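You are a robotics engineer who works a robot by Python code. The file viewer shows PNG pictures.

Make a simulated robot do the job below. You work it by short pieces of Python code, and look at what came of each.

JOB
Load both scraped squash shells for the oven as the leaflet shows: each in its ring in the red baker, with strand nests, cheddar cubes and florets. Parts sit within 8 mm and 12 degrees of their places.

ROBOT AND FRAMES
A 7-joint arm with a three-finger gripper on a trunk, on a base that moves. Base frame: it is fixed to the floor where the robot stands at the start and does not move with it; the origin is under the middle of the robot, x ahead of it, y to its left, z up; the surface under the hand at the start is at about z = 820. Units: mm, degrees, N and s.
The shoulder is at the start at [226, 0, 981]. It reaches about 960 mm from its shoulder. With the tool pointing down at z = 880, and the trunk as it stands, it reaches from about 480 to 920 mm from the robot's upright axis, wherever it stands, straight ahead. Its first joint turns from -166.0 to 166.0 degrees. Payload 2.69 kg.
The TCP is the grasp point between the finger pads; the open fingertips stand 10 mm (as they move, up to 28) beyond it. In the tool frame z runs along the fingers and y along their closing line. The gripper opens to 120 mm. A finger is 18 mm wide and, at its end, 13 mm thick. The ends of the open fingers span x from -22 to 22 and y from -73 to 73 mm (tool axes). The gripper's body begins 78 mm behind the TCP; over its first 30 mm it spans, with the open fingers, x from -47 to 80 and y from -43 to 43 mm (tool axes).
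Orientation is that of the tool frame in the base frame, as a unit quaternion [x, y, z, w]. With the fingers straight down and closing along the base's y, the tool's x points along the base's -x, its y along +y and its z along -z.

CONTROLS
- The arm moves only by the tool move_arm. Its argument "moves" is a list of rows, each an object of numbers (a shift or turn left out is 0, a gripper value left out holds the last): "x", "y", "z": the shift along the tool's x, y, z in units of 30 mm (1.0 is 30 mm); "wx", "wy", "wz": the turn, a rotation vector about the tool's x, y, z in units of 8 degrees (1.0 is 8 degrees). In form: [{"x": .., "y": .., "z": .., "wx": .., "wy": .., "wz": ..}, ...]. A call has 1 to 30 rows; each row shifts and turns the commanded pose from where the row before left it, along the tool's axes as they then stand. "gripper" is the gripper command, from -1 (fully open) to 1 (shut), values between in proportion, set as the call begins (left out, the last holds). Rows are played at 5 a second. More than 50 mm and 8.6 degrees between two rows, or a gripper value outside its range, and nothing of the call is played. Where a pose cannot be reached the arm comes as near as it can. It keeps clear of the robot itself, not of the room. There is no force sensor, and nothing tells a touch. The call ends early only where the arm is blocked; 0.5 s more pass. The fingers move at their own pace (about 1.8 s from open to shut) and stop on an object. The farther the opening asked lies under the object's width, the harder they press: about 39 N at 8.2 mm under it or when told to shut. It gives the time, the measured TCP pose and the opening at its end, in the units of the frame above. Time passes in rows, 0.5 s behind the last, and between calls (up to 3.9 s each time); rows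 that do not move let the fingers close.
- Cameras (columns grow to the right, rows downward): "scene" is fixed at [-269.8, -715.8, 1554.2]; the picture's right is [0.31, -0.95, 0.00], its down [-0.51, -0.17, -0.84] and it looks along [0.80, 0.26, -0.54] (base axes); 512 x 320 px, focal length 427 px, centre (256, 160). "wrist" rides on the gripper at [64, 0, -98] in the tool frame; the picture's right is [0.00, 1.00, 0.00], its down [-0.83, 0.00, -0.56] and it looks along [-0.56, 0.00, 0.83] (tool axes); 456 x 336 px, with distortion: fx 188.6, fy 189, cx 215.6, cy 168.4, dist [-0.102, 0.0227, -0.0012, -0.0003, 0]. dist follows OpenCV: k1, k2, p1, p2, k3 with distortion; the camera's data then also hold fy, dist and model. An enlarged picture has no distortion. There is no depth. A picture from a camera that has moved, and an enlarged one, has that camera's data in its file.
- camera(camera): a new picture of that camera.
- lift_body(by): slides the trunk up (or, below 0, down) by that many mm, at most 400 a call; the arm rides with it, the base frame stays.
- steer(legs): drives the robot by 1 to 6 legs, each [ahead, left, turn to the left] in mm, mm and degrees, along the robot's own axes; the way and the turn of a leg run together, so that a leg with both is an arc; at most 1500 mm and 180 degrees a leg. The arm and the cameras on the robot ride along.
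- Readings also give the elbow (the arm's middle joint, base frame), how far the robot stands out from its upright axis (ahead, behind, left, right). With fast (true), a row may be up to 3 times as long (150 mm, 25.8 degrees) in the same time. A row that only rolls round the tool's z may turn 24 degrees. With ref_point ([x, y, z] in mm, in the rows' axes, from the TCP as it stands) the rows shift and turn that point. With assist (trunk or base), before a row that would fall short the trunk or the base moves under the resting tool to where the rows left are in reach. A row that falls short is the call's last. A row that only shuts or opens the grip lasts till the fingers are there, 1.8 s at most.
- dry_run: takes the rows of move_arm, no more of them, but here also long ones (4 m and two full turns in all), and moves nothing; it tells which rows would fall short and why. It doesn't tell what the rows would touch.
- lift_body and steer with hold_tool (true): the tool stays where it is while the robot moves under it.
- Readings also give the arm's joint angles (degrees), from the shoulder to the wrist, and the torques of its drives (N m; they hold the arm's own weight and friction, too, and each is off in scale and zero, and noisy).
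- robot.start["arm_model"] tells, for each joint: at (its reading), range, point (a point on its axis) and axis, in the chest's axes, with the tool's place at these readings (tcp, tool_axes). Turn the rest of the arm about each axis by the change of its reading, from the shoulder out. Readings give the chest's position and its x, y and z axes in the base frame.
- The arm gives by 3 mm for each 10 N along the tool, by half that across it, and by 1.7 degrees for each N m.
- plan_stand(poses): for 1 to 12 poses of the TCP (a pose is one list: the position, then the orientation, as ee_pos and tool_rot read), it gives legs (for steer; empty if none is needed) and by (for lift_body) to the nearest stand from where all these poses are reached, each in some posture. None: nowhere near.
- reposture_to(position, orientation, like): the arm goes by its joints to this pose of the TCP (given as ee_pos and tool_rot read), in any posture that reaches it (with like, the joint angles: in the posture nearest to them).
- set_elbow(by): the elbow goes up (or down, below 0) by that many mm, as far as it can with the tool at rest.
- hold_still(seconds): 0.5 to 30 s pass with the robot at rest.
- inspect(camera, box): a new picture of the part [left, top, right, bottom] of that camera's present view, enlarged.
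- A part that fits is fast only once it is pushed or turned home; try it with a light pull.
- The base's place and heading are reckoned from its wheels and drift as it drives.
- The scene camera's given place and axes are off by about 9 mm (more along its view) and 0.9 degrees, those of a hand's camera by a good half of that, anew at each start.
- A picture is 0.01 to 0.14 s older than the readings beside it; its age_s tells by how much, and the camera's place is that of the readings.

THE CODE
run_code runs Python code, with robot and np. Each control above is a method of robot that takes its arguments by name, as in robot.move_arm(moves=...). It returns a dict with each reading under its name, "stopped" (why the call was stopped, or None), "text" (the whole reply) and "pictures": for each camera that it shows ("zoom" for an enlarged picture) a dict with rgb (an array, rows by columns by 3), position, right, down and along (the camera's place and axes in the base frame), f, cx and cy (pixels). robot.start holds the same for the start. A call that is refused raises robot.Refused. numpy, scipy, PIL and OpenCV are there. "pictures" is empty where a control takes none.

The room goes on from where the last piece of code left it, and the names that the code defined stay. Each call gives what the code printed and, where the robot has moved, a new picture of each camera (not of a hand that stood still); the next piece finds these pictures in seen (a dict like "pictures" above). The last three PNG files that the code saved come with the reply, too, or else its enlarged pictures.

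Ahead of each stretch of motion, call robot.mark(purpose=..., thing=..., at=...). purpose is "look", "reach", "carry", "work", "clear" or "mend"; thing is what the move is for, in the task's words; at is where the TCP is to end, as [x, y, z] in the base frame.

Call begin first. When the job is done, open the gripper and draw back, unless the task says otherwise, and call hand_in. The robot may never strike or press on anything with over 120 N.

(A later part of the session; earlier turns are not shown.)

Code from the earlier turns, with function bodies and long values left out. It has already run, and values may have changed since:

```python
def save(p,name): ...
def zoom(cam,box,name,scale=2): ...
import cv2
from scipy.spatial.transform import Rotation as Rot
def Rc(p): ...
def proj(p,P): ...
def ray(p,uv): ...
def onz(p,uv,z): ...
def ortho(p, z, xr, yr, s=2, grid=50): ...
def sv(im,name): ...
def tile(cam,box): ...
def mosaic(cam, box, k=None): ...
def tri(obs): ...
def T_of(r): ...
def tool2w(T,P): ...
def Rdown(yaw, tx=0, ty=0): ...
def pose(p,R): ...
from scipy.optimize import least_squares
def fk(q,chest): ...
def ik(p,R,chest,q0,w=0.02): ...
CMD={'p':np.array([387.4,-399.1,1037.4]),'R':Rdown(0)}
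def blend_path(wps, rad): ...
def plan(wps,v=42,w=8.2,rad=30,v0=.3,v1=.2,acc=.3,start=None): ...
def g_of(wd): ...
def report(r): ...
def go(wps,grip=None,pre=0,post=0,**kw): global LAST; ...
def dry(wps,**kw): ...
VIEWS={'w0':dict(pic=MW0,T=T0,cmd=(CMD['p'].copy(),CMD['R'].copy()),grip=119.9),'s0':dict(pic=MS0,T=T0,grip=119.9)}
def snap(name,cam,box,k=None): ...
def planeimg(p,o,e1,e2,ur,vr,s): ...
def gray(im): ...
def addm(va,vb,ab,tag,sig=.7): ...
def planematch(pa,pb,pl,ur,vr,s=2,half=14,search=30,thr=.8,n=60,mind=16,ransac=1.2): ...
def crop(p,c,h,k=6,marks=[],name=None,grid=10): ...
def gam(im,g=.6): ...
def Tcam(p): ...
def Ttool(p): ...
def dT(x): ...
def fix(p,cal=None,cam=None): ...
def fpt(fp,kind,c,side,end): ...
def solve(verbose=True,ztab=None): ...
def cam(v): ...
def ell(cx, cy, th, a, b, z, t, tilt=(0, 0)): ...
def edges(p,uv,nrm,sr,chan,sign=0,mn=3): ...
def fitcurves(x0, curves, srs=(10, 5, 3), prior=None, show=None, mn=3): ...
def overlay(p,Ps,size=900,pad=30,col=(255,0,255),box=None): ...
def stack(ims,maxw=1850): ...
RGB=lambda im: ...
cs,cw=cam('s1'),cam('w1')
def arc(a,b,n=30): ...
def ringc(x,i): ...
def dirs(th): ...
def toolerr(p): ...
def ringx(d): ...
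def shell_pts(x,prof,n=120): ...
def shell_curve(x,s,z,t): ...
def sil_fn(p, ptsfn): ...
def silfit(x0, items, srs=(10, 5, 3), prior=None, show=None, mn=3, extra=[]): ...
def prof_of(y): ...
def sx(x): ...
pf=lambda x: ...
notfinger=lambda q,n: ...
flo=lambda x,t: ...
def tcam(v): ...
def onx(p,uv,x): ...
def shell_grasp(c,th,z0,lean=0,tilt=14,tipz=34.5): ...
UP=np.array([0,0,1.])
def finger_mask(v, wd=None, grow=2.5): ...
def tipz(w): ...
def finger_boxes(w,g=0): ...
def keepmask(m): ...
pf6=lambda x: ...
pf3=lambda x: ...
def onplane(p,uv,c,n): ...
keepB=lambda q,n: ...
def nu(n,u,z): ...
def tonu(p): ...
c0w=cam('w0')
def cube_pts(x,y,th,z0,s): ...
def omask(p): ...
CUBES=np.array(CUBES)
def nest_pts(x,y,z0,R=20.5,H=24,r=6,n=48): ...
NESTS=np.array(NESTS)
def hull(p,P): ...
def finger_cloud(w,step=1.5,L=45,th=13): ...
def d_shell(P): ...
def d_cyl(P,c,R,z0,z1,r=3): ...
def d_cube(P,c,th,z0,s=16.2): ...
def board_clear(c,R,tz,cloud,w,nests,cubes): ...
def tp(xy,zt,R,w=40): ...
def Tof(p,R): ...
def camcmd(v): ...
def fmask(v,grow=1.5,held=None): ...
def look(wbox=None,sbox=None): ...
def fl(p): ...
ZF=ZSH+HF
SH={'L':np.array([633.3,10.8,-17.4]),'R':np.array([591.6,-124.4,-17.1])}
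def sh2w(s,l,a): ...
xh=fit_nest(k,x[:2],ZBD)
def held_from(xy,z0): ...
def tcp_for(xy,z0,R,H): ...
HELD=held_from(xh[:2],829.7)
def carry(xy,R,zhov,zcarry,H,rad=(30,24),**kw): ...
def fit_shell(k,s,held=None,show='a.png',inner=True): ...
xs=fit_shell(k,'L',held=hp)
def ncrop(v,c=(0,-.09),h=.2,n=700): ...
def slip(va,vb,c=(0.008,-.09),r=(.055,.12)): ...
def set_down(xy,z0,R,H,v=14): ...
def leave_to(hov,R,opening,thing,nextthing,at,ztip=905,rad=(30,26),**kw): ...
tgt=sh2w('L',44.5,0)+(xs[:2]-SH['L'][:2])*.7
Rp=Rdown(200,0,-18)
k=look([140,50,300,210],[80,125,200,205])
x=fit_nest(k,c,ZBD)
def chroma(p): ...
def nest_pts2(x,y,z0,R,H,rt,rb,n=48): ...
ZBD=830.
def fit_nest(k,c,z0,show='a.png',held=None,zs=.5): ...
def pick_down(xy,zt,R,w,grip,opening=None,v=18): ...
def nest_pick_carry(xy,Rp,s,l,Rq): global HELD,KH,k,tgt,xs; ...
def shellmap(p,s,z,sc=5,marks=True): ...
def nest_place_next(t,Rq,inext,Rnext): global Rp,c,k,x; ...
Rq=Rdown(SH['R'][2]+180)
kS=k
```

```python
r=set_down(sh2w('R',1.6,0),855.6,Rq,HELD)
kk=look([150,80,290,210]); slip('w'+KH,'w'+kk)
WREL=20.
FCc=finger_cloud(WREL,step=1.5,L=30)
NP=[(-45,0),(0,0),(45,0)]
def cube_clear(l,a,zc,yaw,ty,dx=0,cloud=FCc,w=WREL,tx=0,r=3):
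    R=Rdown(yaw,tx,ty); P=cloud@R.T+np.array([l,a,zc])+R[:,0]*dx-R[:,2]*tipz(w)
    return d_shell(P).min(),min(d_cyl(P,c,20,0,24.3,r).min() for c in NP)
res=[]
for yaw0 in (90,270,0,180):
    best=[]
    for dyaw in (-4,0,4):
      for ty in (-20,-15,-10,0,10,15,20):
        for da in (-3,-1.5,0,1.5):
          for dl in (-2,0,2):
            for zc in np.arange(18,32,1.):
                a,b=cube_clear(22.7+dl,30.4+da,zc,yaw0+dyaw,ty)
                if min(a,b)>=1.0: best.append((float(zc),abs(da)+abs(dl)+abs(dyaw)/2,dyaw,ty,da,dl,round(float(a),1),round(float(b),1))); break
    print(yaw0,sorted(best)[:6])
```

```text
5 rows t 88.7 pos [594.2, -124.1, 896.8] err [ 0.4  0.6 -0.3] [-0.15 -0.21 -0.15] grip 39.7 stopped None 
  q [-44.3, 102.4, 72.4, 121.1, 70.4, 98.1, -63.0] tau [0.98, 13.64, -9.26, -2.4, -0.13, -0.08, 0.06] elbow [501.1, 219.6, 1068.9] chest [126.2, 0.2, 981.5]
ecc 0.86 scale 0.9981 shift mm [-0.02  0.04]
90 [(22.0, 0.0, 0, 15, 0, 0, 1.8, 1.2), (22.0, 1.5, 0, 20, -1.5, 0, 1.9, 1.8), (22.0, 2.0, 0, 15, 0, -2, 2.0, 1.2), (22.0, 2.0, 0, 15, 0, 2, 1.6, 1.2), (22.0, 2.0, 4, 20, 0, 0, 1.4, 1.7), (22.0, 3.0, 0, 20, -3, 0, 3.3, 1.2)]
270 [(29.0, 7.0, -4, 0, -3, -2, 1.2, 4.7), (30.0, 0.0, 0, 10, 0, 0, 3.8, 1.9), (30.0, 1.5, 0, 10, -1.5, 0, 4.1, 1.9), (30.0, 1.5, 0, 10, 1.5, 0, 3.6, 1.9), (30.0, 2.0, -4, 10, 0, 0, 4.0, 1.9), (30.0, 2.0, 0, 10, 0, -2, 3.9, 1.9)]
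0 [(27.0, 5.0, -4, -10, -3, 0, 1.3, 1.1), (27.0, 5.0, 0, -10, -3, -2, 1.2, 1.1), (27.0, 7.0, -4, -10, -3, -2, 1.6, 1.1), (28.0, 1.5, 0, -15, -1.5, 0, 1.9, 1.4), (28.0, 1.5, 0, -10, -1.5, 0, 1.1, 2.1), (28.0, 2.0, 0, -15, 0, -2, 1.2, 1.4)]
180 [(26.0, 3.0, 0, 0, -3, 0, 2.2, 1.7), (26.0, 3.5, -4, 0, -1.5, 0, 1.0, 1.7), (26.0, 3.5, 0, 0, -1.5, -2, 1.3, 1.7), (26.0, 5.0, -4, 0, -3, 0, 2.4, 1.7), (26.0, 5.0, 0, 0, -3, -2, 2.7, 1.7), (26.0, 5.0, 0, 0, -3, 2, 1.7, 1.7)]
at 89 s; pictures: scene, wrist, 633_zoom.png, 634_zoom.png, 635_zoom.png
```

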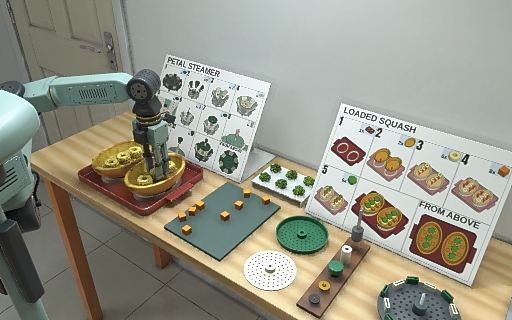

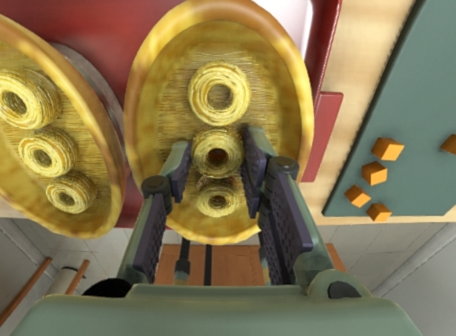

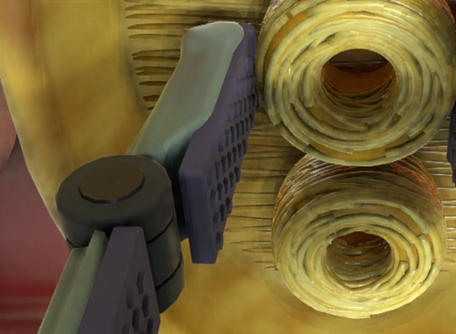

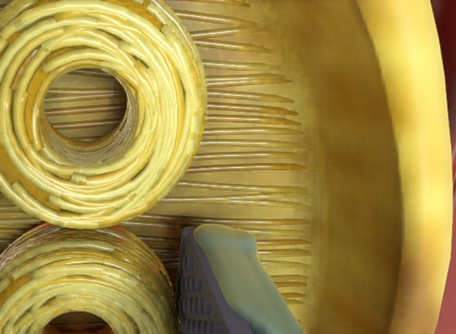

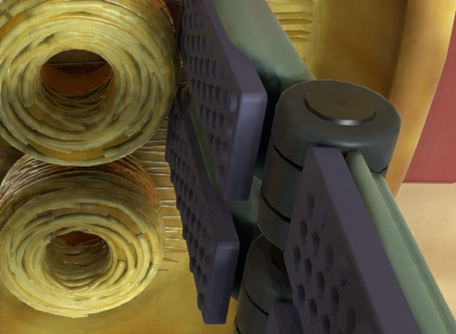

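```python
print('leaflet1',tonu(onz(cs,[(1394,793)],825)), tonu(onz(cam('w0'),[(601,757)],825)), 'stand2',tonu(onz(cs,[(1238,486)],825)))
def hand_cloud(w):
    P=[finger_cloud(w,step=4.5,L=60)]
    def box(x,y,z,s=8):
        X,Y,Z=np.meshgrid(*[np.linspace(a,b,int(abs(b-a)/s)+2) for a,b in (x,y,z)],indexing='ij'); return np.c_[X.ravel(),Y.ravel(),Z.ravel()]
    P+=[box((-23,23),(-w/2-23,w/2+23),(-10,-78)),box((-47,30),(-43,43),(-78,-150)),box((30,82),(-18,18),(-76,-150)),box((-48,48),(-48,48),(-150,-290))]
    return np.vstack(P)
def d_leaf(P):
    Q=np.c_[tonu(P),P[:,2]]; out=[]
    for u0,u1,n0 in LEAFS:
        s=np.radians(29.6); a=(Q[:,0]-n0)*np.sin(s)+(Q[:,2]-825)*np.cos(s); b=(Q[:,0]-n0)*np.cos(s)-(Q[:,2]-825)*np.sin(s)
        du=np.maximum(np.maximum(u0-Q[:,1],Q[:,1]-u1),0); da=np.maximum(np.maximum(-a,a-300),0); db=np.maximum(-b,0)
        out.append(np.sqrt(du**2+da**2+db**2).min())
    return min(out)
LEAFS=[(-124.5,294.5,752.5),(-765,-343,752.5)]
HC=hand_cloud(30)
q=np.array(LAST['joint angles']); ch=np.array(LAST['chest position'])
FP=finger_cloud(27)
def cube_pick_clear(i,yaw,ty,rem):
    R=Rdown(yaw,0,ty); p=tp(CUBES[i],ZBD+16.2-5,R,17); P=FP@R.T+p
    qq,e=ik(p,R,ch,np.r_[q[:6],np.clip(q[6]-(yaw-163)-35,-170,170)])
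    return round(min([d_cube(P,CUBES[j][:2],CUBES[j][2],ZBD).min() for j in rem if j!=i]+[30]),1), int(d_leaf(HC@R.T+p)), int(qq[6]), round(e,1)
for i in range(8):
    for yaw in (CUBES[i][2]%90+90*np.arange(3)):
        if yaw>40: print(i,round(yaw),[(ty,)+tuple(map(float,cube_pick_clear(i,yaw,ty,range(8)))) for ty in (18,-18)])
def slot(s,ls,as_):
    return sh2w(s,22.7*ls,30.2*as_),Rdown(SH[s][2]+(90 if ls>0 else 270),0,18*as_*ls)
for s in 'LR':
    for ls in (-1,1):
        for as_ in (1,-1):
            t,R=slot(s,ls,as_); p=tp(t,ZF+22,R,17); qq,e=ik(p,R,ch,np.r_[q[:6],q[6]+90*ls]); print(s,ls,as_,qq.round(0),round(e,1),int(d_leaf(HC@R.T+p)))
```

```text
leaflet1 [[ 751.1205666  -342.97663313]] [[ 749.25315844 -341.85652499]] stand2 [[ 939.30427921 -126.28146876]]
0 69 [(18, 23.5, 213.0, 0.0, 0.0), (-18, 27.1, 220.0, -10.0, 0.0)]
0 159 [(18, 16.5, 235.0, -108.0, 0.0), (-18, 15.5, 165.0, -88.0, 0.0)]
0 249 [(18, 15.0, 220.0, -171.0, 41.6), (-18, 10.9, 213.0, -171.0, 0.0)]
1 46 [(18, -4.4, 177.0, 32.0, 0.0), (-18, -2.8, 191.0, 15.0, 0.0)]
1 136 [(18, 12.5, 200.0, -74.0, 0.0), (-18, 9.9, 144.0, -61.0, 0.0)]
1 226 [(18, -2.8, 187.0, -164.0, 0.0), (-18, -4.4, 177.0, -147.0, 0.0)]
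2 99 [(18, -7.4, 159.0, -23.0, 0.0), (-18, -5.1, 146.0, -24.0, 0.0)]
2 189 [(18, -0.1, 158.0, -125.0, 0.0), (-18, -5.1, 114.0, -105.0, 0.0)]
3 74 [(18, -4.1, 128.0, 9.0, 0.0), (-18, -4.0, 129.0, 0.0, 0.0)]
3 164 [(18, 6.6, 138.0, -96.0, 0.0), (-18, 8.3, 85.0, -78.0, 0.0)]
3 254 [(18, -5.5, 129.0, -171.0, 1.1), (-18, -5.5, 128.0, -169.0, 0.0)]
4 69 [(18, 20.7, 127.0, 9.0, 0.0), (-18, 20.7, 141.0, 3.0, 0.0)]
4 159 [(18, 30.0, 149.0, -95.0, 0.0), (-18, 25.4, 101.0, -76.0, 0.0)]
4 249 [(18, 20.7, 135.0, -171.0, 0.0), (-18, 20.7, 127.0, -169.0, 0.0)]
5 79 [(18, 17.7, 83.0, 5.0, 0.0), (-18, 17.8, 93.0, 4.0, 0.0)]
5 169 [(18, 26.2, 101.0, -97.0, 0.0), (-18, 28.9, 54.0, -77.0, 0.0)]
5 259 [(18, 17.7, 88.0, -171.0, 0.0), (-18, 17.7, 83.0, -171.0, 0.0)]
6 117 [(18, 12.2, 43.0, -30.0, 0.0), (-18, 13.1, 45.0, -18.0, 0.0)]
6 207 [(18, 12.9, 58.0, -123.0, 0.0), (-18, 15.8, 0.0, -107.0, 0.0)]
7 50 [(18, 16.9, 60.0, 45.0, 0.0), (-18, 21.4, 65.0, 38.0, 0.0)]
7 140 [(18, 20.3, 76.0, -60.0, 0.0), (-18, 22.3, 34.0, -37.0, 0.0)]
7 230 [(18, 30.0, 65.0, -141.0, 0.0), (-18, 29.8, 33.0, -134.0, 0.0)]
L -1 1 [ -69.   87.   65.  112.   67.  105. -122.] 0.0 151
L -1 -1 [ -53.  108.   74.  126.   76.  107. -146.] 0.0 151
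L 1 1 [-63.  89.  67. 104.  68. 104.  60.] 0.0 110
L 1 -1 [-48. 109.  78. 118.  79. 106.  37.] 0.0 111
R -1 1 [ -58.   90.   66.  123.   65.   96. -143.] 0.0 151
R -1 -1 [ -31.  113.   78.  122.   69.  105. -166.] 0.0 151
R 1 1 [-53.  91.  68. 115.  67.  95.  40.] 0.0 110
R 1 -1 [-27. 112.  81. 114.  73. 106.  19.] 0.0 110
at 89 s; pictures: none, as the robot has not moved
```

```python
CSZ=16.2
def fit_cube(k,c,z0,show='a.png',zs=1.5,col=True):
    p=camcmd('w'+k); p=chroma(p) if col else p
    pfn=lambda x:cube_pts(x[0],x[1],x[2],x[3],CSZ)
    m=fmask('w'+k,grow=1)
    x=silfit([c[0],c[1],c[2],z0],[(p,pfn,keepmask(m))],srs=(16,8,4),prior=lambda x:[(x[3]-z0)/zs*2])
    if show: sv(overlay(camcmd('w'+k),[pfn(x)],size=600,pad=60),show)
    return x
DEP=5.
def cubeR(i,yaw,ty): 
    th=CUBES[i][2]; th=th+90*np.round((yaw-th)/90); return Rdown(th,0,ty),th
def to_cube(i,yaw,ty,opening,thing,ztip=908,rad=(20,26)):
    global Rp,k,x,thp,ci,typ
    ci=i; typ=ty; Rp,thp=cubeR(i,yaw,ty); c=CUBES[i]
    r=leave_to(tp(c,ZBD+CSZ+24,Rp,20),Rp,opening,thing,'cheddar cube',tp(c,ZBD+CSZ-DEP,Rp,17),ztip=ztip,rad=rad)
    k=look([140,50,300,210],[80,125,200,205])
    x=fit_cube(k,[c[0],c[1],thp],ZBD); print('offset',(x-[c[0],c[1],thp,ZBD]).round(1))
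    sv(cv2.resize(VIEWS['s'+k]['pic']['rgb'],None,fx=1.5,fy=1.5,interpolation=cv2.INTER_CUBIC),'b.png')
to_cube(3,164,-18,45,'strand nest',ztip=912,rad=(22,26))
x2=fit_cube(k,x[:3],ZBD,col=False,show=None)
```

```text
u,z: [(55, 880), (52, 902), (21, 911), (-15, 911), (-53, 911), (-91, 911), (-114, 896), (-115, 877), (-115, 869)]
1 rows t 89.3 pos [594.2, -124.0, 896.7] err [ 0.4  0.7 -0.4] [-0.15 -0.21 -0.15] grip 44.9 stopped None 
  q [-44.3, 102.4, 72.4, 121.1, 70.4, 98.1, -63.0] tau [1.26, 14.05, -9.23, -2.45, -0.12, -0.02, 0.08] elbow [501.1, 219.6, 1068.9] chest [126.2, 0.2, 981.5]
9 rows t 91.5 pos [543.4, -287.2, 896.3] err [ 1.1  0.4 -0.2] [ 0.23 -0.25 -0.19] grip 44.9 stopped None 
  q [-14.0, 105.4, 82.1, 100.9, 56.1, 99.8, -74.9] tau [1.57, 15.87, -9.9, -2.67, -0.68, 0.24, 0.06] elbow [568.7, 49.0, 1079.3] chest [125.3, -1.4, 979.8]
fit [535.979, -286.878, 159.042, 834.291] n [105] med [0.4]
offset [ 1.9 -1.6 -5.2  4.3]
fit [534.594, -286.527, 158.102, 832.252] n [120] med [0.47]
at 91 s; pictures: scene, wrist, a.png, b.png
```

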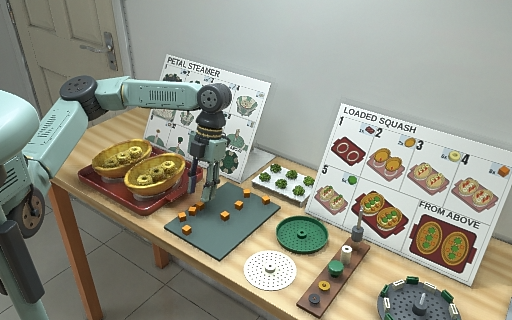

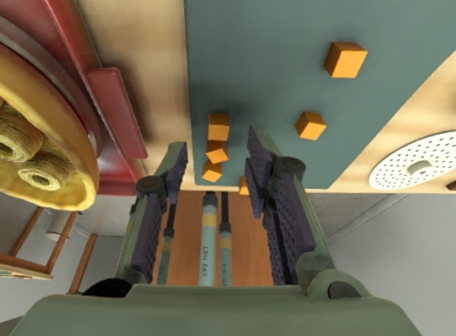

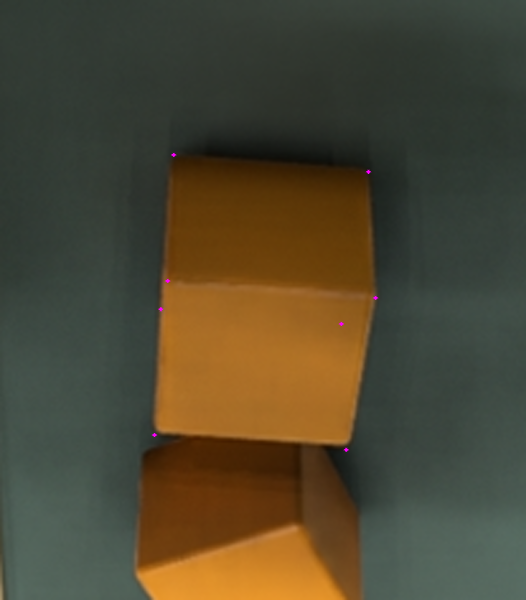

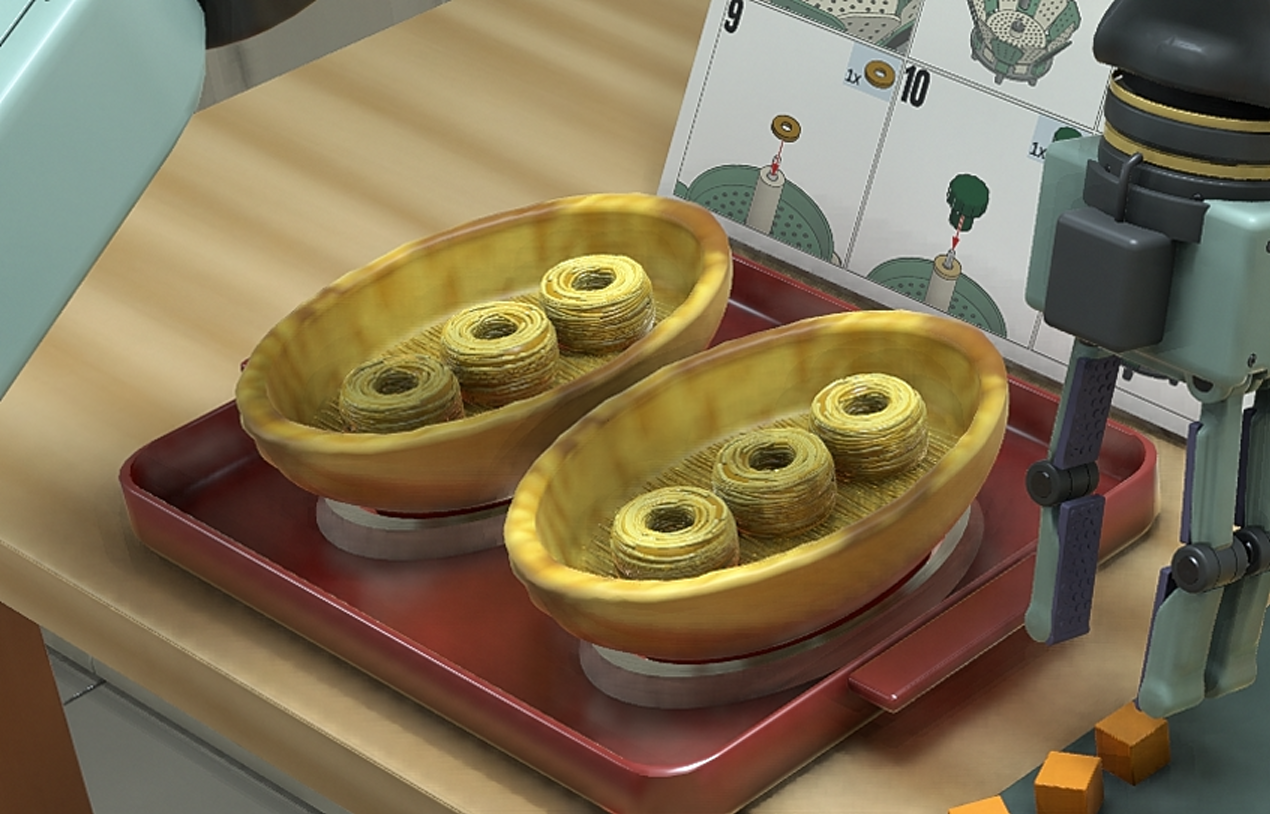

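```python
import io,contextlib
CL=np.array([(a,b,c) for a in (-.5,.5) for b in (-.5,.5) for c in (0,1)])
CE=[(i,j) for i in range(8) for j in range(i+1,8) if np.abs(CL[i]-CL[j]).sum()==1]
def vis_edges(p,P):
    c=P.mean(0); out=[]
    for i,j in CE:
        ax=[a for a in range(3) if CL[i][a]==CL[j][a]]; vis=[]
        for a in ax:
            f=P[CL[:,a]==CL[i][a]].mean(0); n=(f-c)/np.linalg.norm(f-c); v=p['position']-f; vis.append(n@v/np.linalg.norm(v))
        if max(vis)>.06 and not (min(vis)>-.02 and min(vis)<.16): out.append((i,j))
        elif max(vis)>.06 and min(vis)<.16 and False: pass
    return out
def edgefit(x0,items,srs=(10,5,3),prior=None,mn=1.2,quiet=False):
    # items: (camera, ptsfn -> 8 corners, mask or None)
    x=np.array(x0,float); t=np.linspace(.15,.85,10)[:,None]; ch={}
    for sr in srs:
        D=[]
        for p,pf,m in items:
            P=pf(x); uvs=proj(p,P); x0_,y0_=np.maximum(uvs.min(0)-30,0).astype(int); x1_,y1_=(uvs.max(0)+30).astype(int)
            sub=p['rgb'][y0_:y1_,x0_:x1_]
            if sub.size==0: continue
            sub=np.sqrt(sub.astype('float32'))*16; o=np.array([x0_,y0_])
            for i,j in vis_edges(p,P):
                uv=proj(p,P[i]*(1-t)+P[j]*t); tg=uv[-1]-uv[0]; L=np.linalg.norm(tg); tg/=L; n=np.tile([-tg[1],tg[0]],(len(t),1))
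                e,ok=edges(p,uv-o,n,sr,sub,0,mn); e=e+o
                ok&=(uv[:,0]>3)&(uv[:,1]>3)&(uv[:,0]<p['rgb'].shape[1]-3)&(uv[:,1]<p['rgb'].shape[0]-3)
                if m is not None: ok&=keepmask(m)(uv,n)
                if ok.any(): D.append((p,pf,i,j,t[ok],e[ok],n[ok]))
        def parts(x):
            cache={}; r=[]
            for p,pf,i,j,tt_,e,n in D:
                if id(pf) not in cache: cache[id(pf)]=pf(x)
                P=cache[id(pf)]; r.append(((proj(p,P[i]*(1-tt_)+P[j]*tt_)-e)*n).sum(1))
            return np.concatenate(r)
        x=least_squares(lambda x:np.r_[parts(x),prior(x) if prior else []],x,loss='cauchy',f_scale=max(.5,sr/5)).x
    if not quiet: print('edgefit',x.round(2).tolist(),len(parts(x)),'med',np.median(abs(parts(x))).round(2))
    return x
C2=[]
for i,c in enumerate(CUBES):
    pf=lambda x:cube_pts(x[0],x[1],x[2],830.3,x[3])
    C2.append(edgefit([*c[:3],16.2],[(cs,pf,None),(c0w,pf,None)],srs=(4,3,2)))
C2=np.array(C2)
p11=camcmd('w11f'); m11=fmask('w11f')
for i in (3,4,5,6,7):
    x_=edgefit([*C2[i][:3]+[1.5,-.5,0],830],[(p11,lambda x:cube_pts(*x,16.05),m11)],srs=(8,4,2.5)); print('   ',i,(x_[:3]-C2[i][:3]).round(1))
pk=camcmd('w'+k); mk=fmask('w'+k,1)
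x=edgefit(x2,[(pk,lambda x:cube_pts(*x,16.05),mk)],srs=(8,4,2.5))
sv(overlay(pk,[cube_pts(*x,16.05)],size=600,pad=60),'a.png')
```

```text
edgefit [435.51, -295.56, 67.8, 16.53] 180 med 0.27
edgefit [476.46, -262.04, 43.68, 16.43] 120 med 0.22
edgefit [506.23, -276.59, 8.7, 16.45] 180 med 0.23
edgefit [534.59, -285.1, -18.57, 16.3] 180 med 0.24
edgefit [516.03, -363.46, 65.65, 16.42] 180 med 0.25
edgefit [569.41, -381.01, -11.62, 16.4] 160 med 0.18
edgefit [625.82, -382.26, 25.29, 16.31] 160 med 0.19
edgefit [614.09, -441.23, 48.17, 16.35] 180 med 0.21
edgefit [533.03, -276.89, -17.98, 796.94] 1 med 0.0
    3 [-1.6  8.2  0.6]
edgefit [519.58, -366.58, 62.59, 836.95] 90 med 0.24
    4 [ 3.5 -3.1 -3.1]
edgefit [571.15, -383.99, -12.89, 837.56] 50 med 0.17
    5 [ 1.7 -3.  -1.3]
edgefit [625.54, -385.3, 25.97, 837.24] 78 med 0.17
    6 [-0.3 -3.   0.7]
edgefit [617.79, -441.5, 48.61, 821.85] 40 med 0.09
    7 [ 3.7 -0.3  0.4]
edgefit [536.45, -287.2, 160.06, 834.73] 50 med 0.09
at 91 s; pictures: a.png
```

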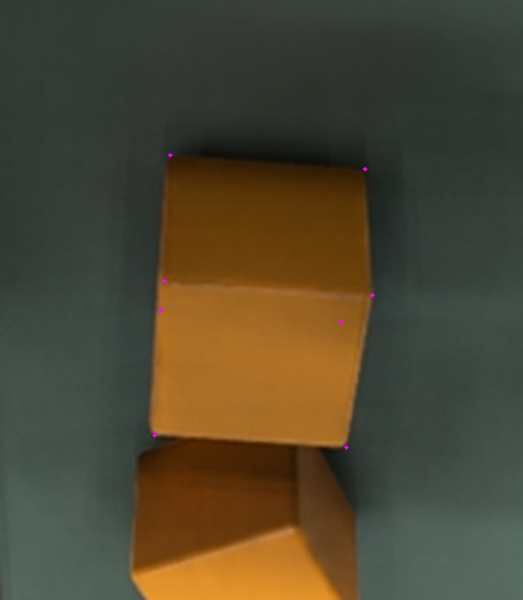

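```python
CSZ=16.55
for i in range(8): CUBES[i][:3]=C2[i][:3]
def fit_cube(k,c,z0,show='a.png',zs=1.):
    p=camcmd('w'+k); m=fmask('w'+k,grow=.8); pf=lambda x:cube_pts(*x,CSZ)
    x=silfit([c[0],c[1],c[2],z0],[(chroma(p),pf,keepmask(m))],srs=(16,8),prior=lambda x:[(x[3]-z0)*20,(x[2]-c[2])/2])
    x=edgefit(x,[(p,pf,m)],srs=(5,3,2.5),prior=lambda x:[(x[3]-z0)/zs*1.5])
    if show: sv(overlay(p,[pf(x)],size=600,pad=60),show)
    return x
x=fit_cube(k,x[:3],ZBD,show=None)
def cube_grab():
    global KH,xh,HELD,HTH,Rp
    Rp=Rdown(x[2],0,typ)
    r=pick_down(x[:2],x[3]+CSZ-DEP,Rp,17,13,opening=27,v=15)
    KH=look([170,100,270,190],[165,170,285,245])
    xh=fit_cube(KH,x[:3],x[3]); HELD=held_from(xh[:2],xh[3]); HTH=xh[2]-x[2]
    print('cube in tool',HELD.round(1),'turn',round(HTH,1),'shift',(xh-x).round(1))
    sk=cam('s'+KH); u=proj(sk,np.array([*xh[:2],845.]))
    sv(gam(crop(sk,u,70,5,grid=0),.75),'b.png')
    return r
r=cube_grab()
```

```text
fit [533.016, -286.111, 159.238, 830.057] n [105] med [0.91]
edgefit [533.24, -286.36, 160.06, 830.42] 50 med 0.1
4 rows t 92.5 pos [540.9, -287.8, 866.4] err [-0.3  1.5 -1.7] [ 0.21 -0.16  0.08] grip 26.9 stopped None 
  q [-13.1, 103.3, 84.4, 102.1, 58.8, 98.7, -71.8] tau [1.0, 16.61, -10.24, -1.42, -0.56, 0.08, 0.08] elbow [573.4, 45.4, 1070.6] chest [125.2, -1.4, 979.8]
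1 rows t 93.6 pos [540.9, -287.7, 866.4] err [-0.3  1.6 -1.7] [ 0.21 -0.16  0.08] grip 17.2 stopped None 
  q [-13.2, 103.3, 84.4, 102.2, 58.8, 98.6, -71.8] tau [1.4, 16.65, -9.94, -1.78, -0.62, 0.2, 0.03] elbow [572.8, 43.1, 1065.9] chest [125.2, -1.4, 979.8]
fit [534.766, -286.763, 160.828, 830.417] n [64] med [0.58]
edgefit [534.49, -286.65, 160.67, 830.32] 35 med 0.17
cube in tool [ 4.8 -0.2 38.2] turn 0.6 shift [ 1.3 -0.3  0.6 -0.1]
at 94 s; pictures: scene, wrist, a.png, b.png
```

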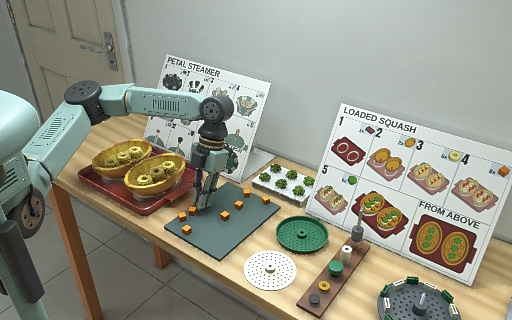

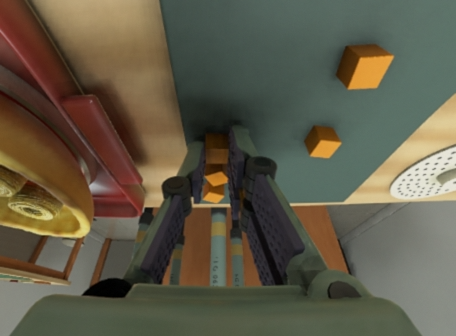

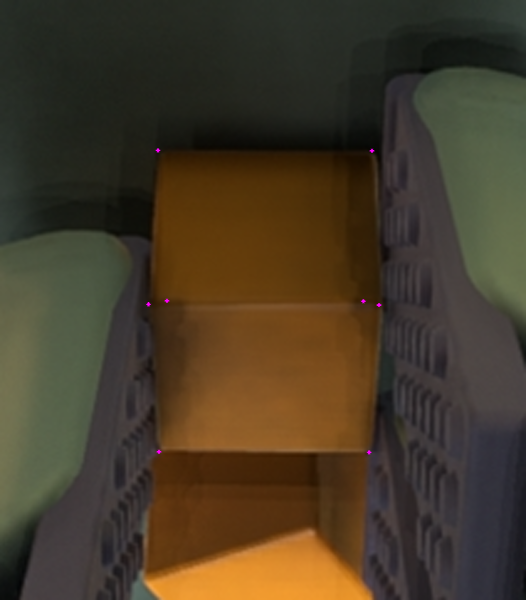

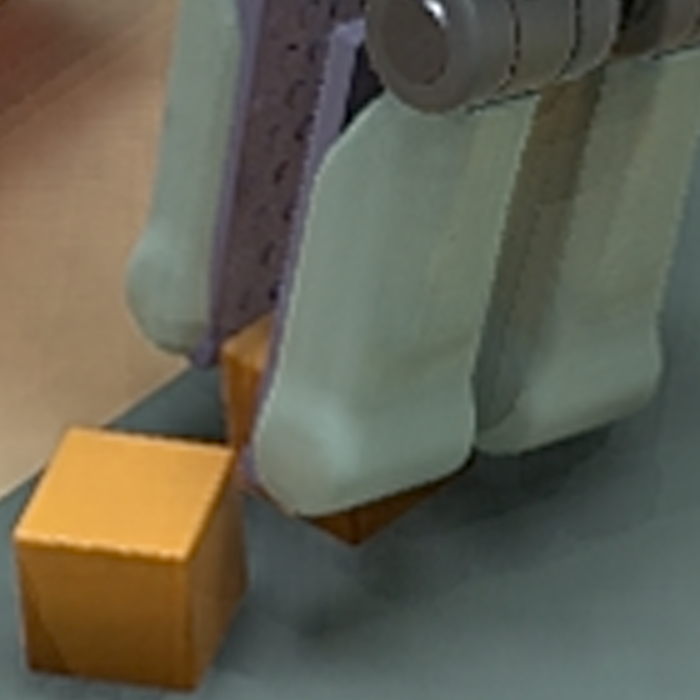

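```python
def cube_carry(s,ls,as_):
    global Rq,tgt,k,xs,SL
    SL=(s,ls,as_); tgt,Rq=slot(s,ls,as_); Rq=Rot.from_euler('z',-HTH*.5,degrees=True).as_matrix()@Rq
    HT=np.array([0,0,tipz(17)])
    robot.mark(purpose='carry',thing='cheddar cube to the %s shell'%{'L':'left','R':'right'}[s],at=fl(tp(tgt,878.5,Rq,17)))
    r=carry(tgt,Rq,897,912,HT,rad=(45,16))
    k=look([70,0,380,260],[80,110,200,200])
    xs=fit_shell(k,s,show=None); print('shell offset',(xs[:2]-SH[s][:2]).round(1))
    pk=camcmd('w'+k); Pc=cube_pts(0,0,0,0,CSZ)
    o=CMD['p']+CMD['R']@HELD; yawq=np.degrees(np.arctan2(-CMD['R'][0,1],CMD['R'][1,1]))+HTH
    sv(stack([overlay(pk,[cube_pts(o[0],o[1],yawq,o[2],CSZ)],size=600,pad=70),shellmap(pk,s,ZF+23,4)]),'a.png')
    sv(VIEWS['s'+k]['pic']['rgb'],'b.png')
cube_carry('L',-1,1)
```

```text
u,z: [(-117, 853), (-116, 877), (-99, 906), (-70, 912), (-42, 912), (-14, 912), (14, 912), (43, 912), (71, 912), (100, 912), (129, 912), (158, 912), (187, 912), (211, 911), (225, 904), (226, 897)]
16 rows t 97.2 pos [622.9, 55.3, 922.3] err [-0.4  0.8 -0.9] [-0.03  0.04 -0.25] grip 17.2 stopped None 
  q [-75.3, 107.4, 76.4, 110.6, 51.9, 89.4, -111.4] tau [0.85, 14.65, -9.74, -3.04, -0.56, -0.24, 0.02] elbow [344.0, 323.5, 1095.9] chest [125.2, -1.4, 979.6]
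fit [633.851, 11.972, 826.248, -16.779] n [85] med [0.63]
shell offset [0.6 1.2]
at 97 s; pictures: scene, wrist, a.png, b.png
```

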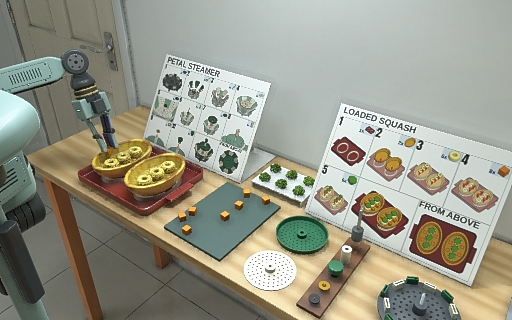

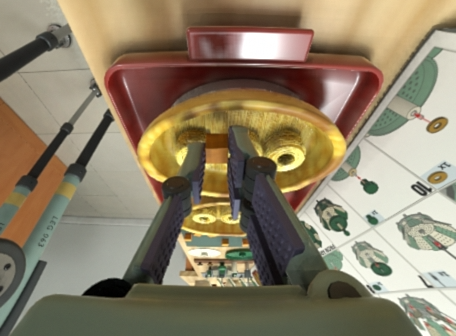

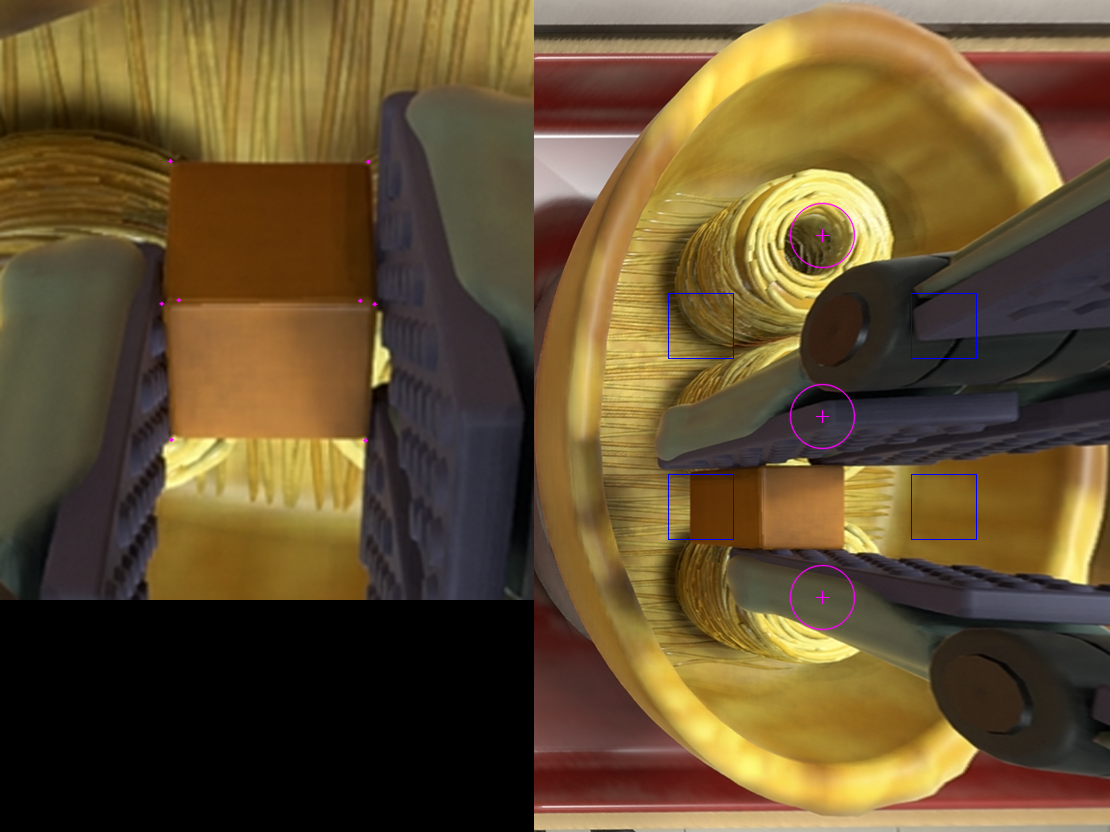

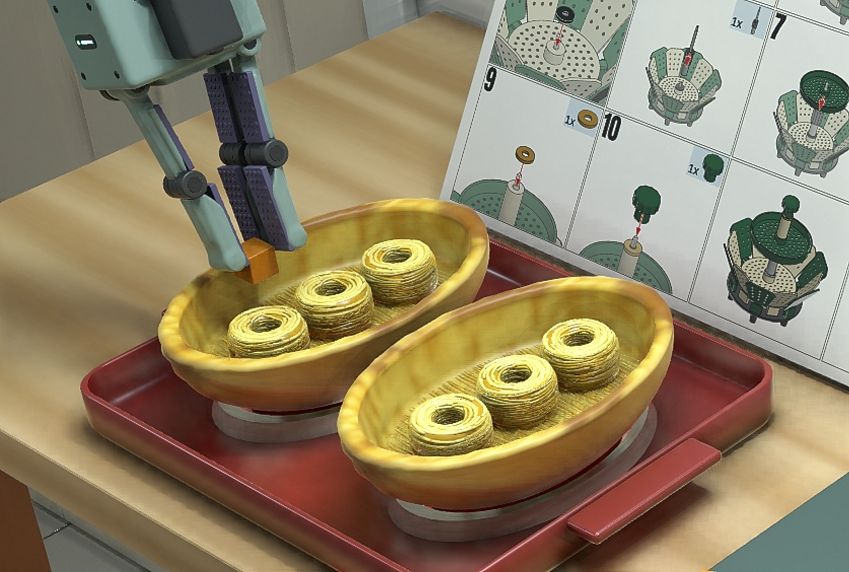

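```python
def cube_down(zc=878.):
    global k
    t=tgt+(xs[:2]-SH[SL[0]][:2])*.7
    r=set_down(t,zc,Rq,np.array([0,0,tipz(17)]),v=11)
    k=look([150,70,290,210],[90,125,190,195])
    sk=cam('s'+k); u=proj(sk,np.array([*t,875.]))
    sv(stack([gam(crop(sk,u,80,5,grid=0),.8),ncrop('w'+k,(0,-.1),.3,800)]),'a.png')
cube_down()
```

```text
4 rows t 98.3 pos [624.4, 56.3, 903.6] err [ 0.8  1.  -0.6] [-0.03  0.04 -0.25] grip 17.2 stopped None 
  q [-75.3, 106.3, 78.3, 111.6, 53.6, 87.9, -111.2] tau [1.53, 14.37, -9.58, -2.64, -0.62, -0.24, 0.08] elbow [345.4, 321.9, 1088.4] chest [125.2, -1.4, 979.6]
at 98 s; pictures: scene, wrist, a.png
```

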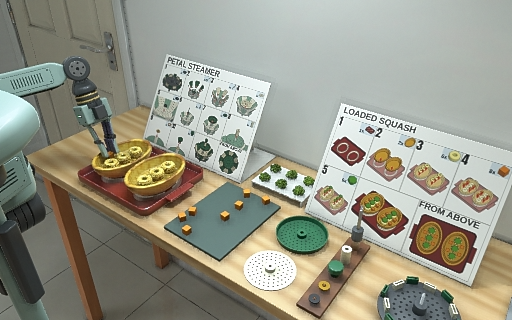

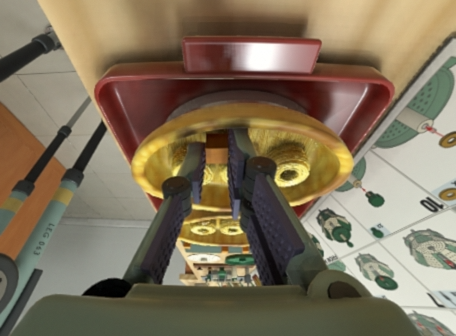

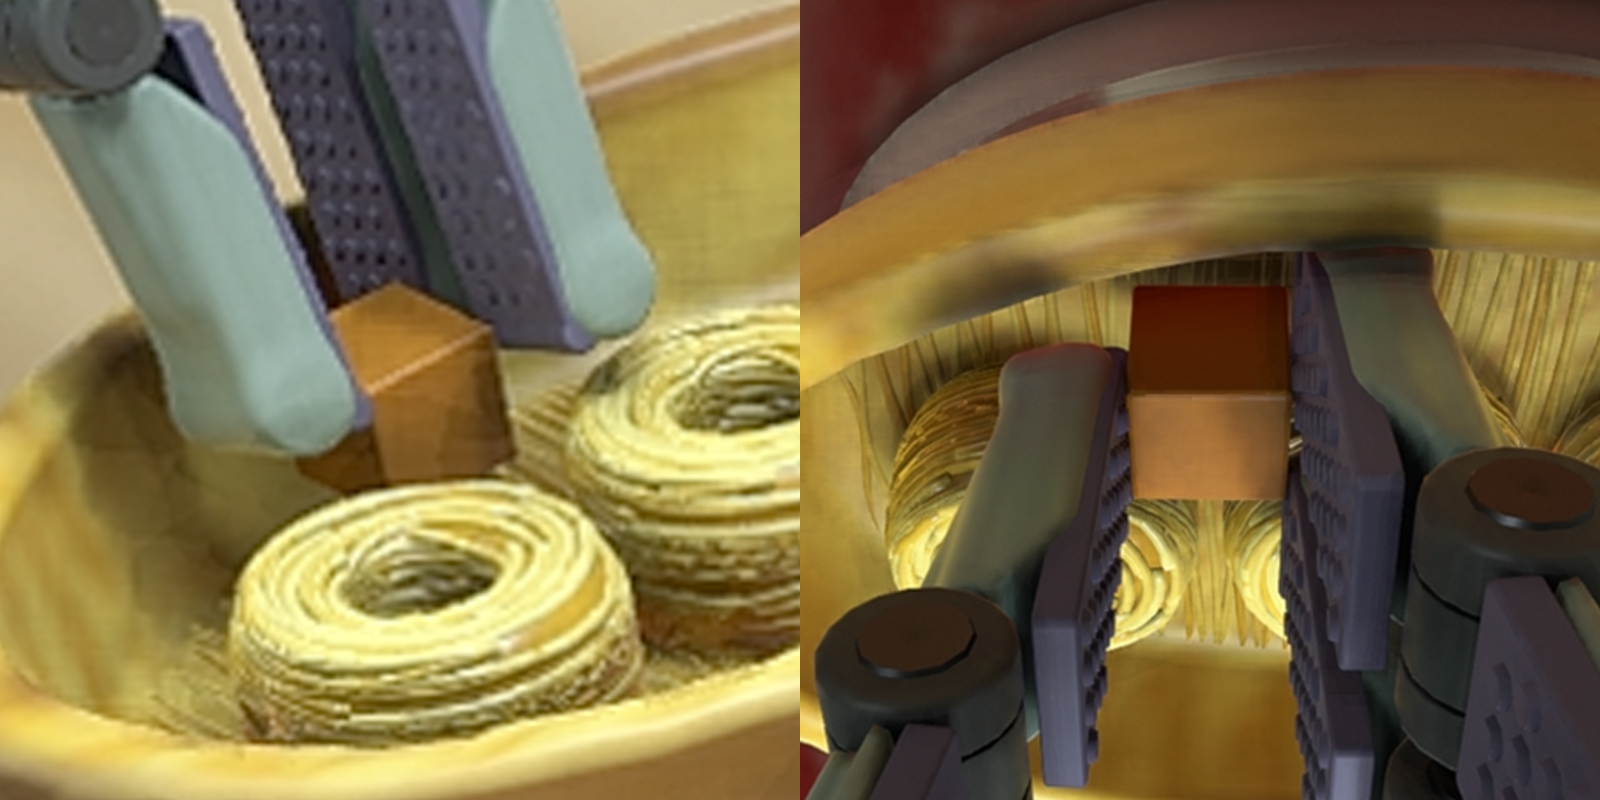

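```python
def cube_release():
    global k,xc
    robot.mark(purpose='clear',thing='cheddar cube',at=fl(CMD['p']+UP*30))
    r=go([],grip=21,post=1)
    k=look([150,50,290,210],[90,125,190,195])
    sk=cam('s'+k); u=proj(sk,np.array([*tgt,870.])); pk=camcmd('w'+k)
    o=CMD['p']+CMD['R']@HELD; yawq=np.degrees(np.arctan2(-CMD['R'][0,1],CMD['R'][1,1]))+HTH
    P=cube_pts(o[0],o[1],yawq,ZF,CSZ)
    sv(stack([gam(crop(sk,u,80,5,grid=0,marks=proj(sk,P)),.8),gam(overlay(pk,[P],size=800,pad=90),.8)]),'a.png')
cube_release()
```

```text
1 rows t 98.9 pos [624.3, 56.2, 903.6] err [ 0.7  0.9 -0.6] [-0.03  0.04 -0.25] grip 20.4 stopped None 
  q [-75.3, 106.3, 78.3, 111.6, 53.7, 87.9, -111.2] tau [1.28, 14.29, -10.02, -2.74, -0.56, -0.12, 0.1] elbow [345.4, 321.9, 1088.4] chest [125.2, -1.4, 979.6]
at 99 s; pictures: scene, wrist, a.png
```

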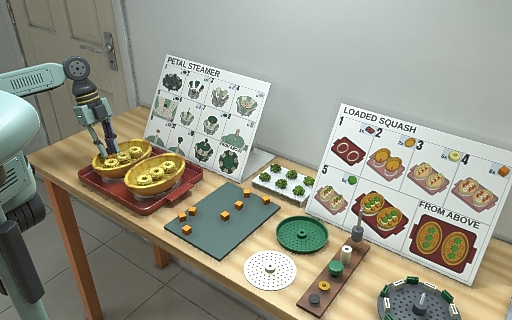

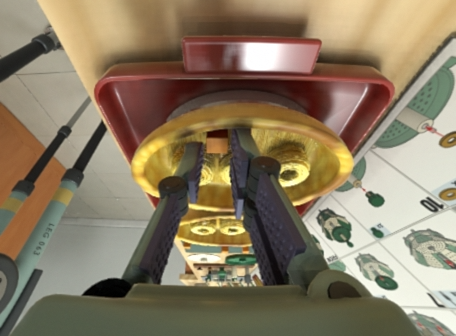

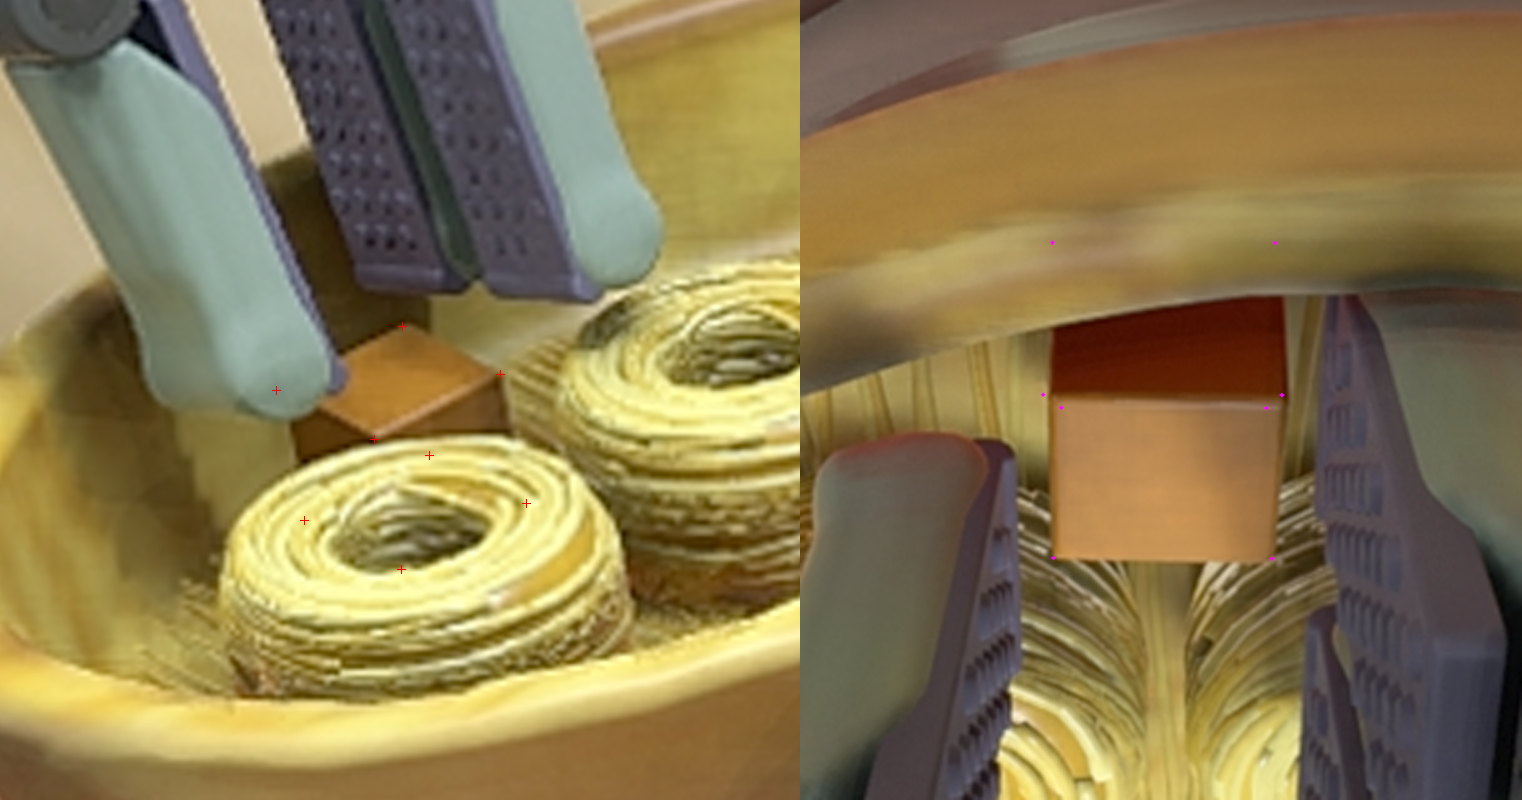

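```python
def leave_to(hov,R,opening,thing,nextthing,at,ztip=905,rad=(30,26),grip=None,**kw):
    p0=CMD['p'].copy(); R0=CMD['R'].copy()
    a=p0+UP*(ztip-(p0+R0[:,2]*28)[2]); b=hov+UP*max(ztip-(hov+R[:,2]*28)[2],1)
    wp=[(a,R0),(b,R),(hov,R)]
    rows,Pk,Rk=plan(wp,rad=list(rad),**kw); O=np.array([p+Q[:,2]*28 for p,Q in zip(Pk,Rk)])
    print('u,z:',[(int(u),int(z)) for u,z in zip(tonu(O)[:,1],O[:,2])])
    dl=min(d_leaf(HC@Q.T+p) for p,Q in zip(Pk,Rk)); print('leaflet clearance',round(dl)); assert dl>12
    d=robot.dry_run(moves=rows)
    if 'every row is in reach' not in d['text']: print(d['text']); raise Exception('reach')
    if opening is not None:
        robot.mark(purpose='clear',thing=thing,at=fl(a)); go([],grip=opening,post=1)
    robot.mark(purpose='reach',thing=nextthing,at=fl(at))
    return go(wp,rad=list(rad),grip=grip,**kw)
def to_cube(i,yaw,ty,ztip=912,rad=(22,26)):
    global Rp,k,x,thp,ci,typ
    ci=i; typ=ty; Rp,thp=cubeR(i,yaw,ty); c=CUBES[i]
    r=leave_to(tp(c,ZBD+CSZ+24,Rp,20),Rp,None,'','cheddar cube',tp(c,ZBD+CSZ-DEP,Rp,17),ztip=ztip,rad=rad,grip=26)
    k=look([150,60,290,200],[80,125,200,205])
    x=fit_cube(k,[c[0],c[1],thp],ZBD,show='c.png'); off=x-[c[0],c[1],thp,ZBD]; print('offset',off.round(1))
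    sv(cv2.resize(VIEWS['s'+k]['pic']['rgb'],None,fx=1.5,fy=1.5,interpolation=cv2.INTER_CUBIC),'d.png')
    return np.hypot(*off[:2])<3.5 and abs(off[2])<5 and abs(off[3])<2
def cube_grab():
    global KH,xh,HELD,HTH,Rp
    Rp=Rdown(x[2],0,typ)
    r=pick_down(x[:2],x[3]+CSZ-DEP,Rp,17,13,opening=None,v=15)
    KH=look([170,100,270,190])
    xh=fit_cube(KH,x[:3],x[3],show='e.png'); HELD=held_from(xh[:2],xh[3]); HTH=xh[2]-x[2]
    print('cube in tool',HELD.round(1),'turn',round(HTH,1),'shift',(xh-x).round(1))
    return 15<r['grip_width']<18.3 and np.hypot(*(xh-x)[:2])<2.5 and abs(HTH)<4
ok=to_cube(7,230,18)
if ok: ok=cube_grab()
print(ok)
```

```text
u,z: [(227, 889), (218, 909), (186, 911), (149, 911), (113, 911), (76, 910), (39, 910), (3, 910), (-33, 910), (-69, 910), (-106, 910), (-142, 911), (-179, 911), (-216, 911), (-239, 897), (-241, 878), (-241, 870)]
leaflet clearance 73
17 rows t 102.7 pos [608.7, -448.4, 897.7] err [ 0.3 -0.8  0.8] [-0.17  0.15 -0.02] grip 25.6 stopped None 
  q [19.0, 112.8, 98.9, 73.3, 77.6, 101.8, -137.2] tau [1.32, 20.99, -8.56, -3.91, 0.27, 0.38, 0.07] elbow [532.1, -140.6, 1116.9] chest [125.3, 1.2, 980.6]
fit [613.449, -441.438, 232.636, 830.004] n [120] med [0.66]
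edgefit [613.7, -441.12, 228.64, 831.91] 60 med 0.33
offset [-0.4  0.1  0.5  1.9]
4 rows t 103.7 pos [608.1, -447.9, 868.9] err [ 0.  -0.4 -0.7] [ 0.06 -0.3   0.15] grip 25.6 stopped None 
  q [18.7, 111.0, 100.4, 75.3, 78.9, 99.7, -139.4] tau [1.18, 21.61, -8.93, -2.48, 0.36, 0.33, -0.03] elbow [536.9, -137.2, 1105.0] chest [125.3, 1.2, 980.5]
1 rows t 104.5 pos [608.2, -447.9, 868.9] err [ 0.1 -0.4 -0.7] [ 0.   -0.45  0.13] grip 17.4 stopped None 
  q [18.7, 111.0, 100.4, 75.3, 78.9, 99.7, -139.4] tau [1.46, 21.11, -8.53, -3.13, 0.25, 0.42, 0.05] elbow [536.9, -137.2, 1105.0] chest [125.3, 1.2, 980.5]
fit [613.387, -441.558, 229.213, 831.914] n [54] med [0.08]
edgefit [613.29, -441.41, 228.92, 831.74] 26 med 0.08
cube in tool [-4.1 -0.1 38.5] turn 0.3 shift [-0.4 -0.3  0.3 -0.2]
True
at 105 s; pictures: scene, wrist, c.png, d.png, e.png
```

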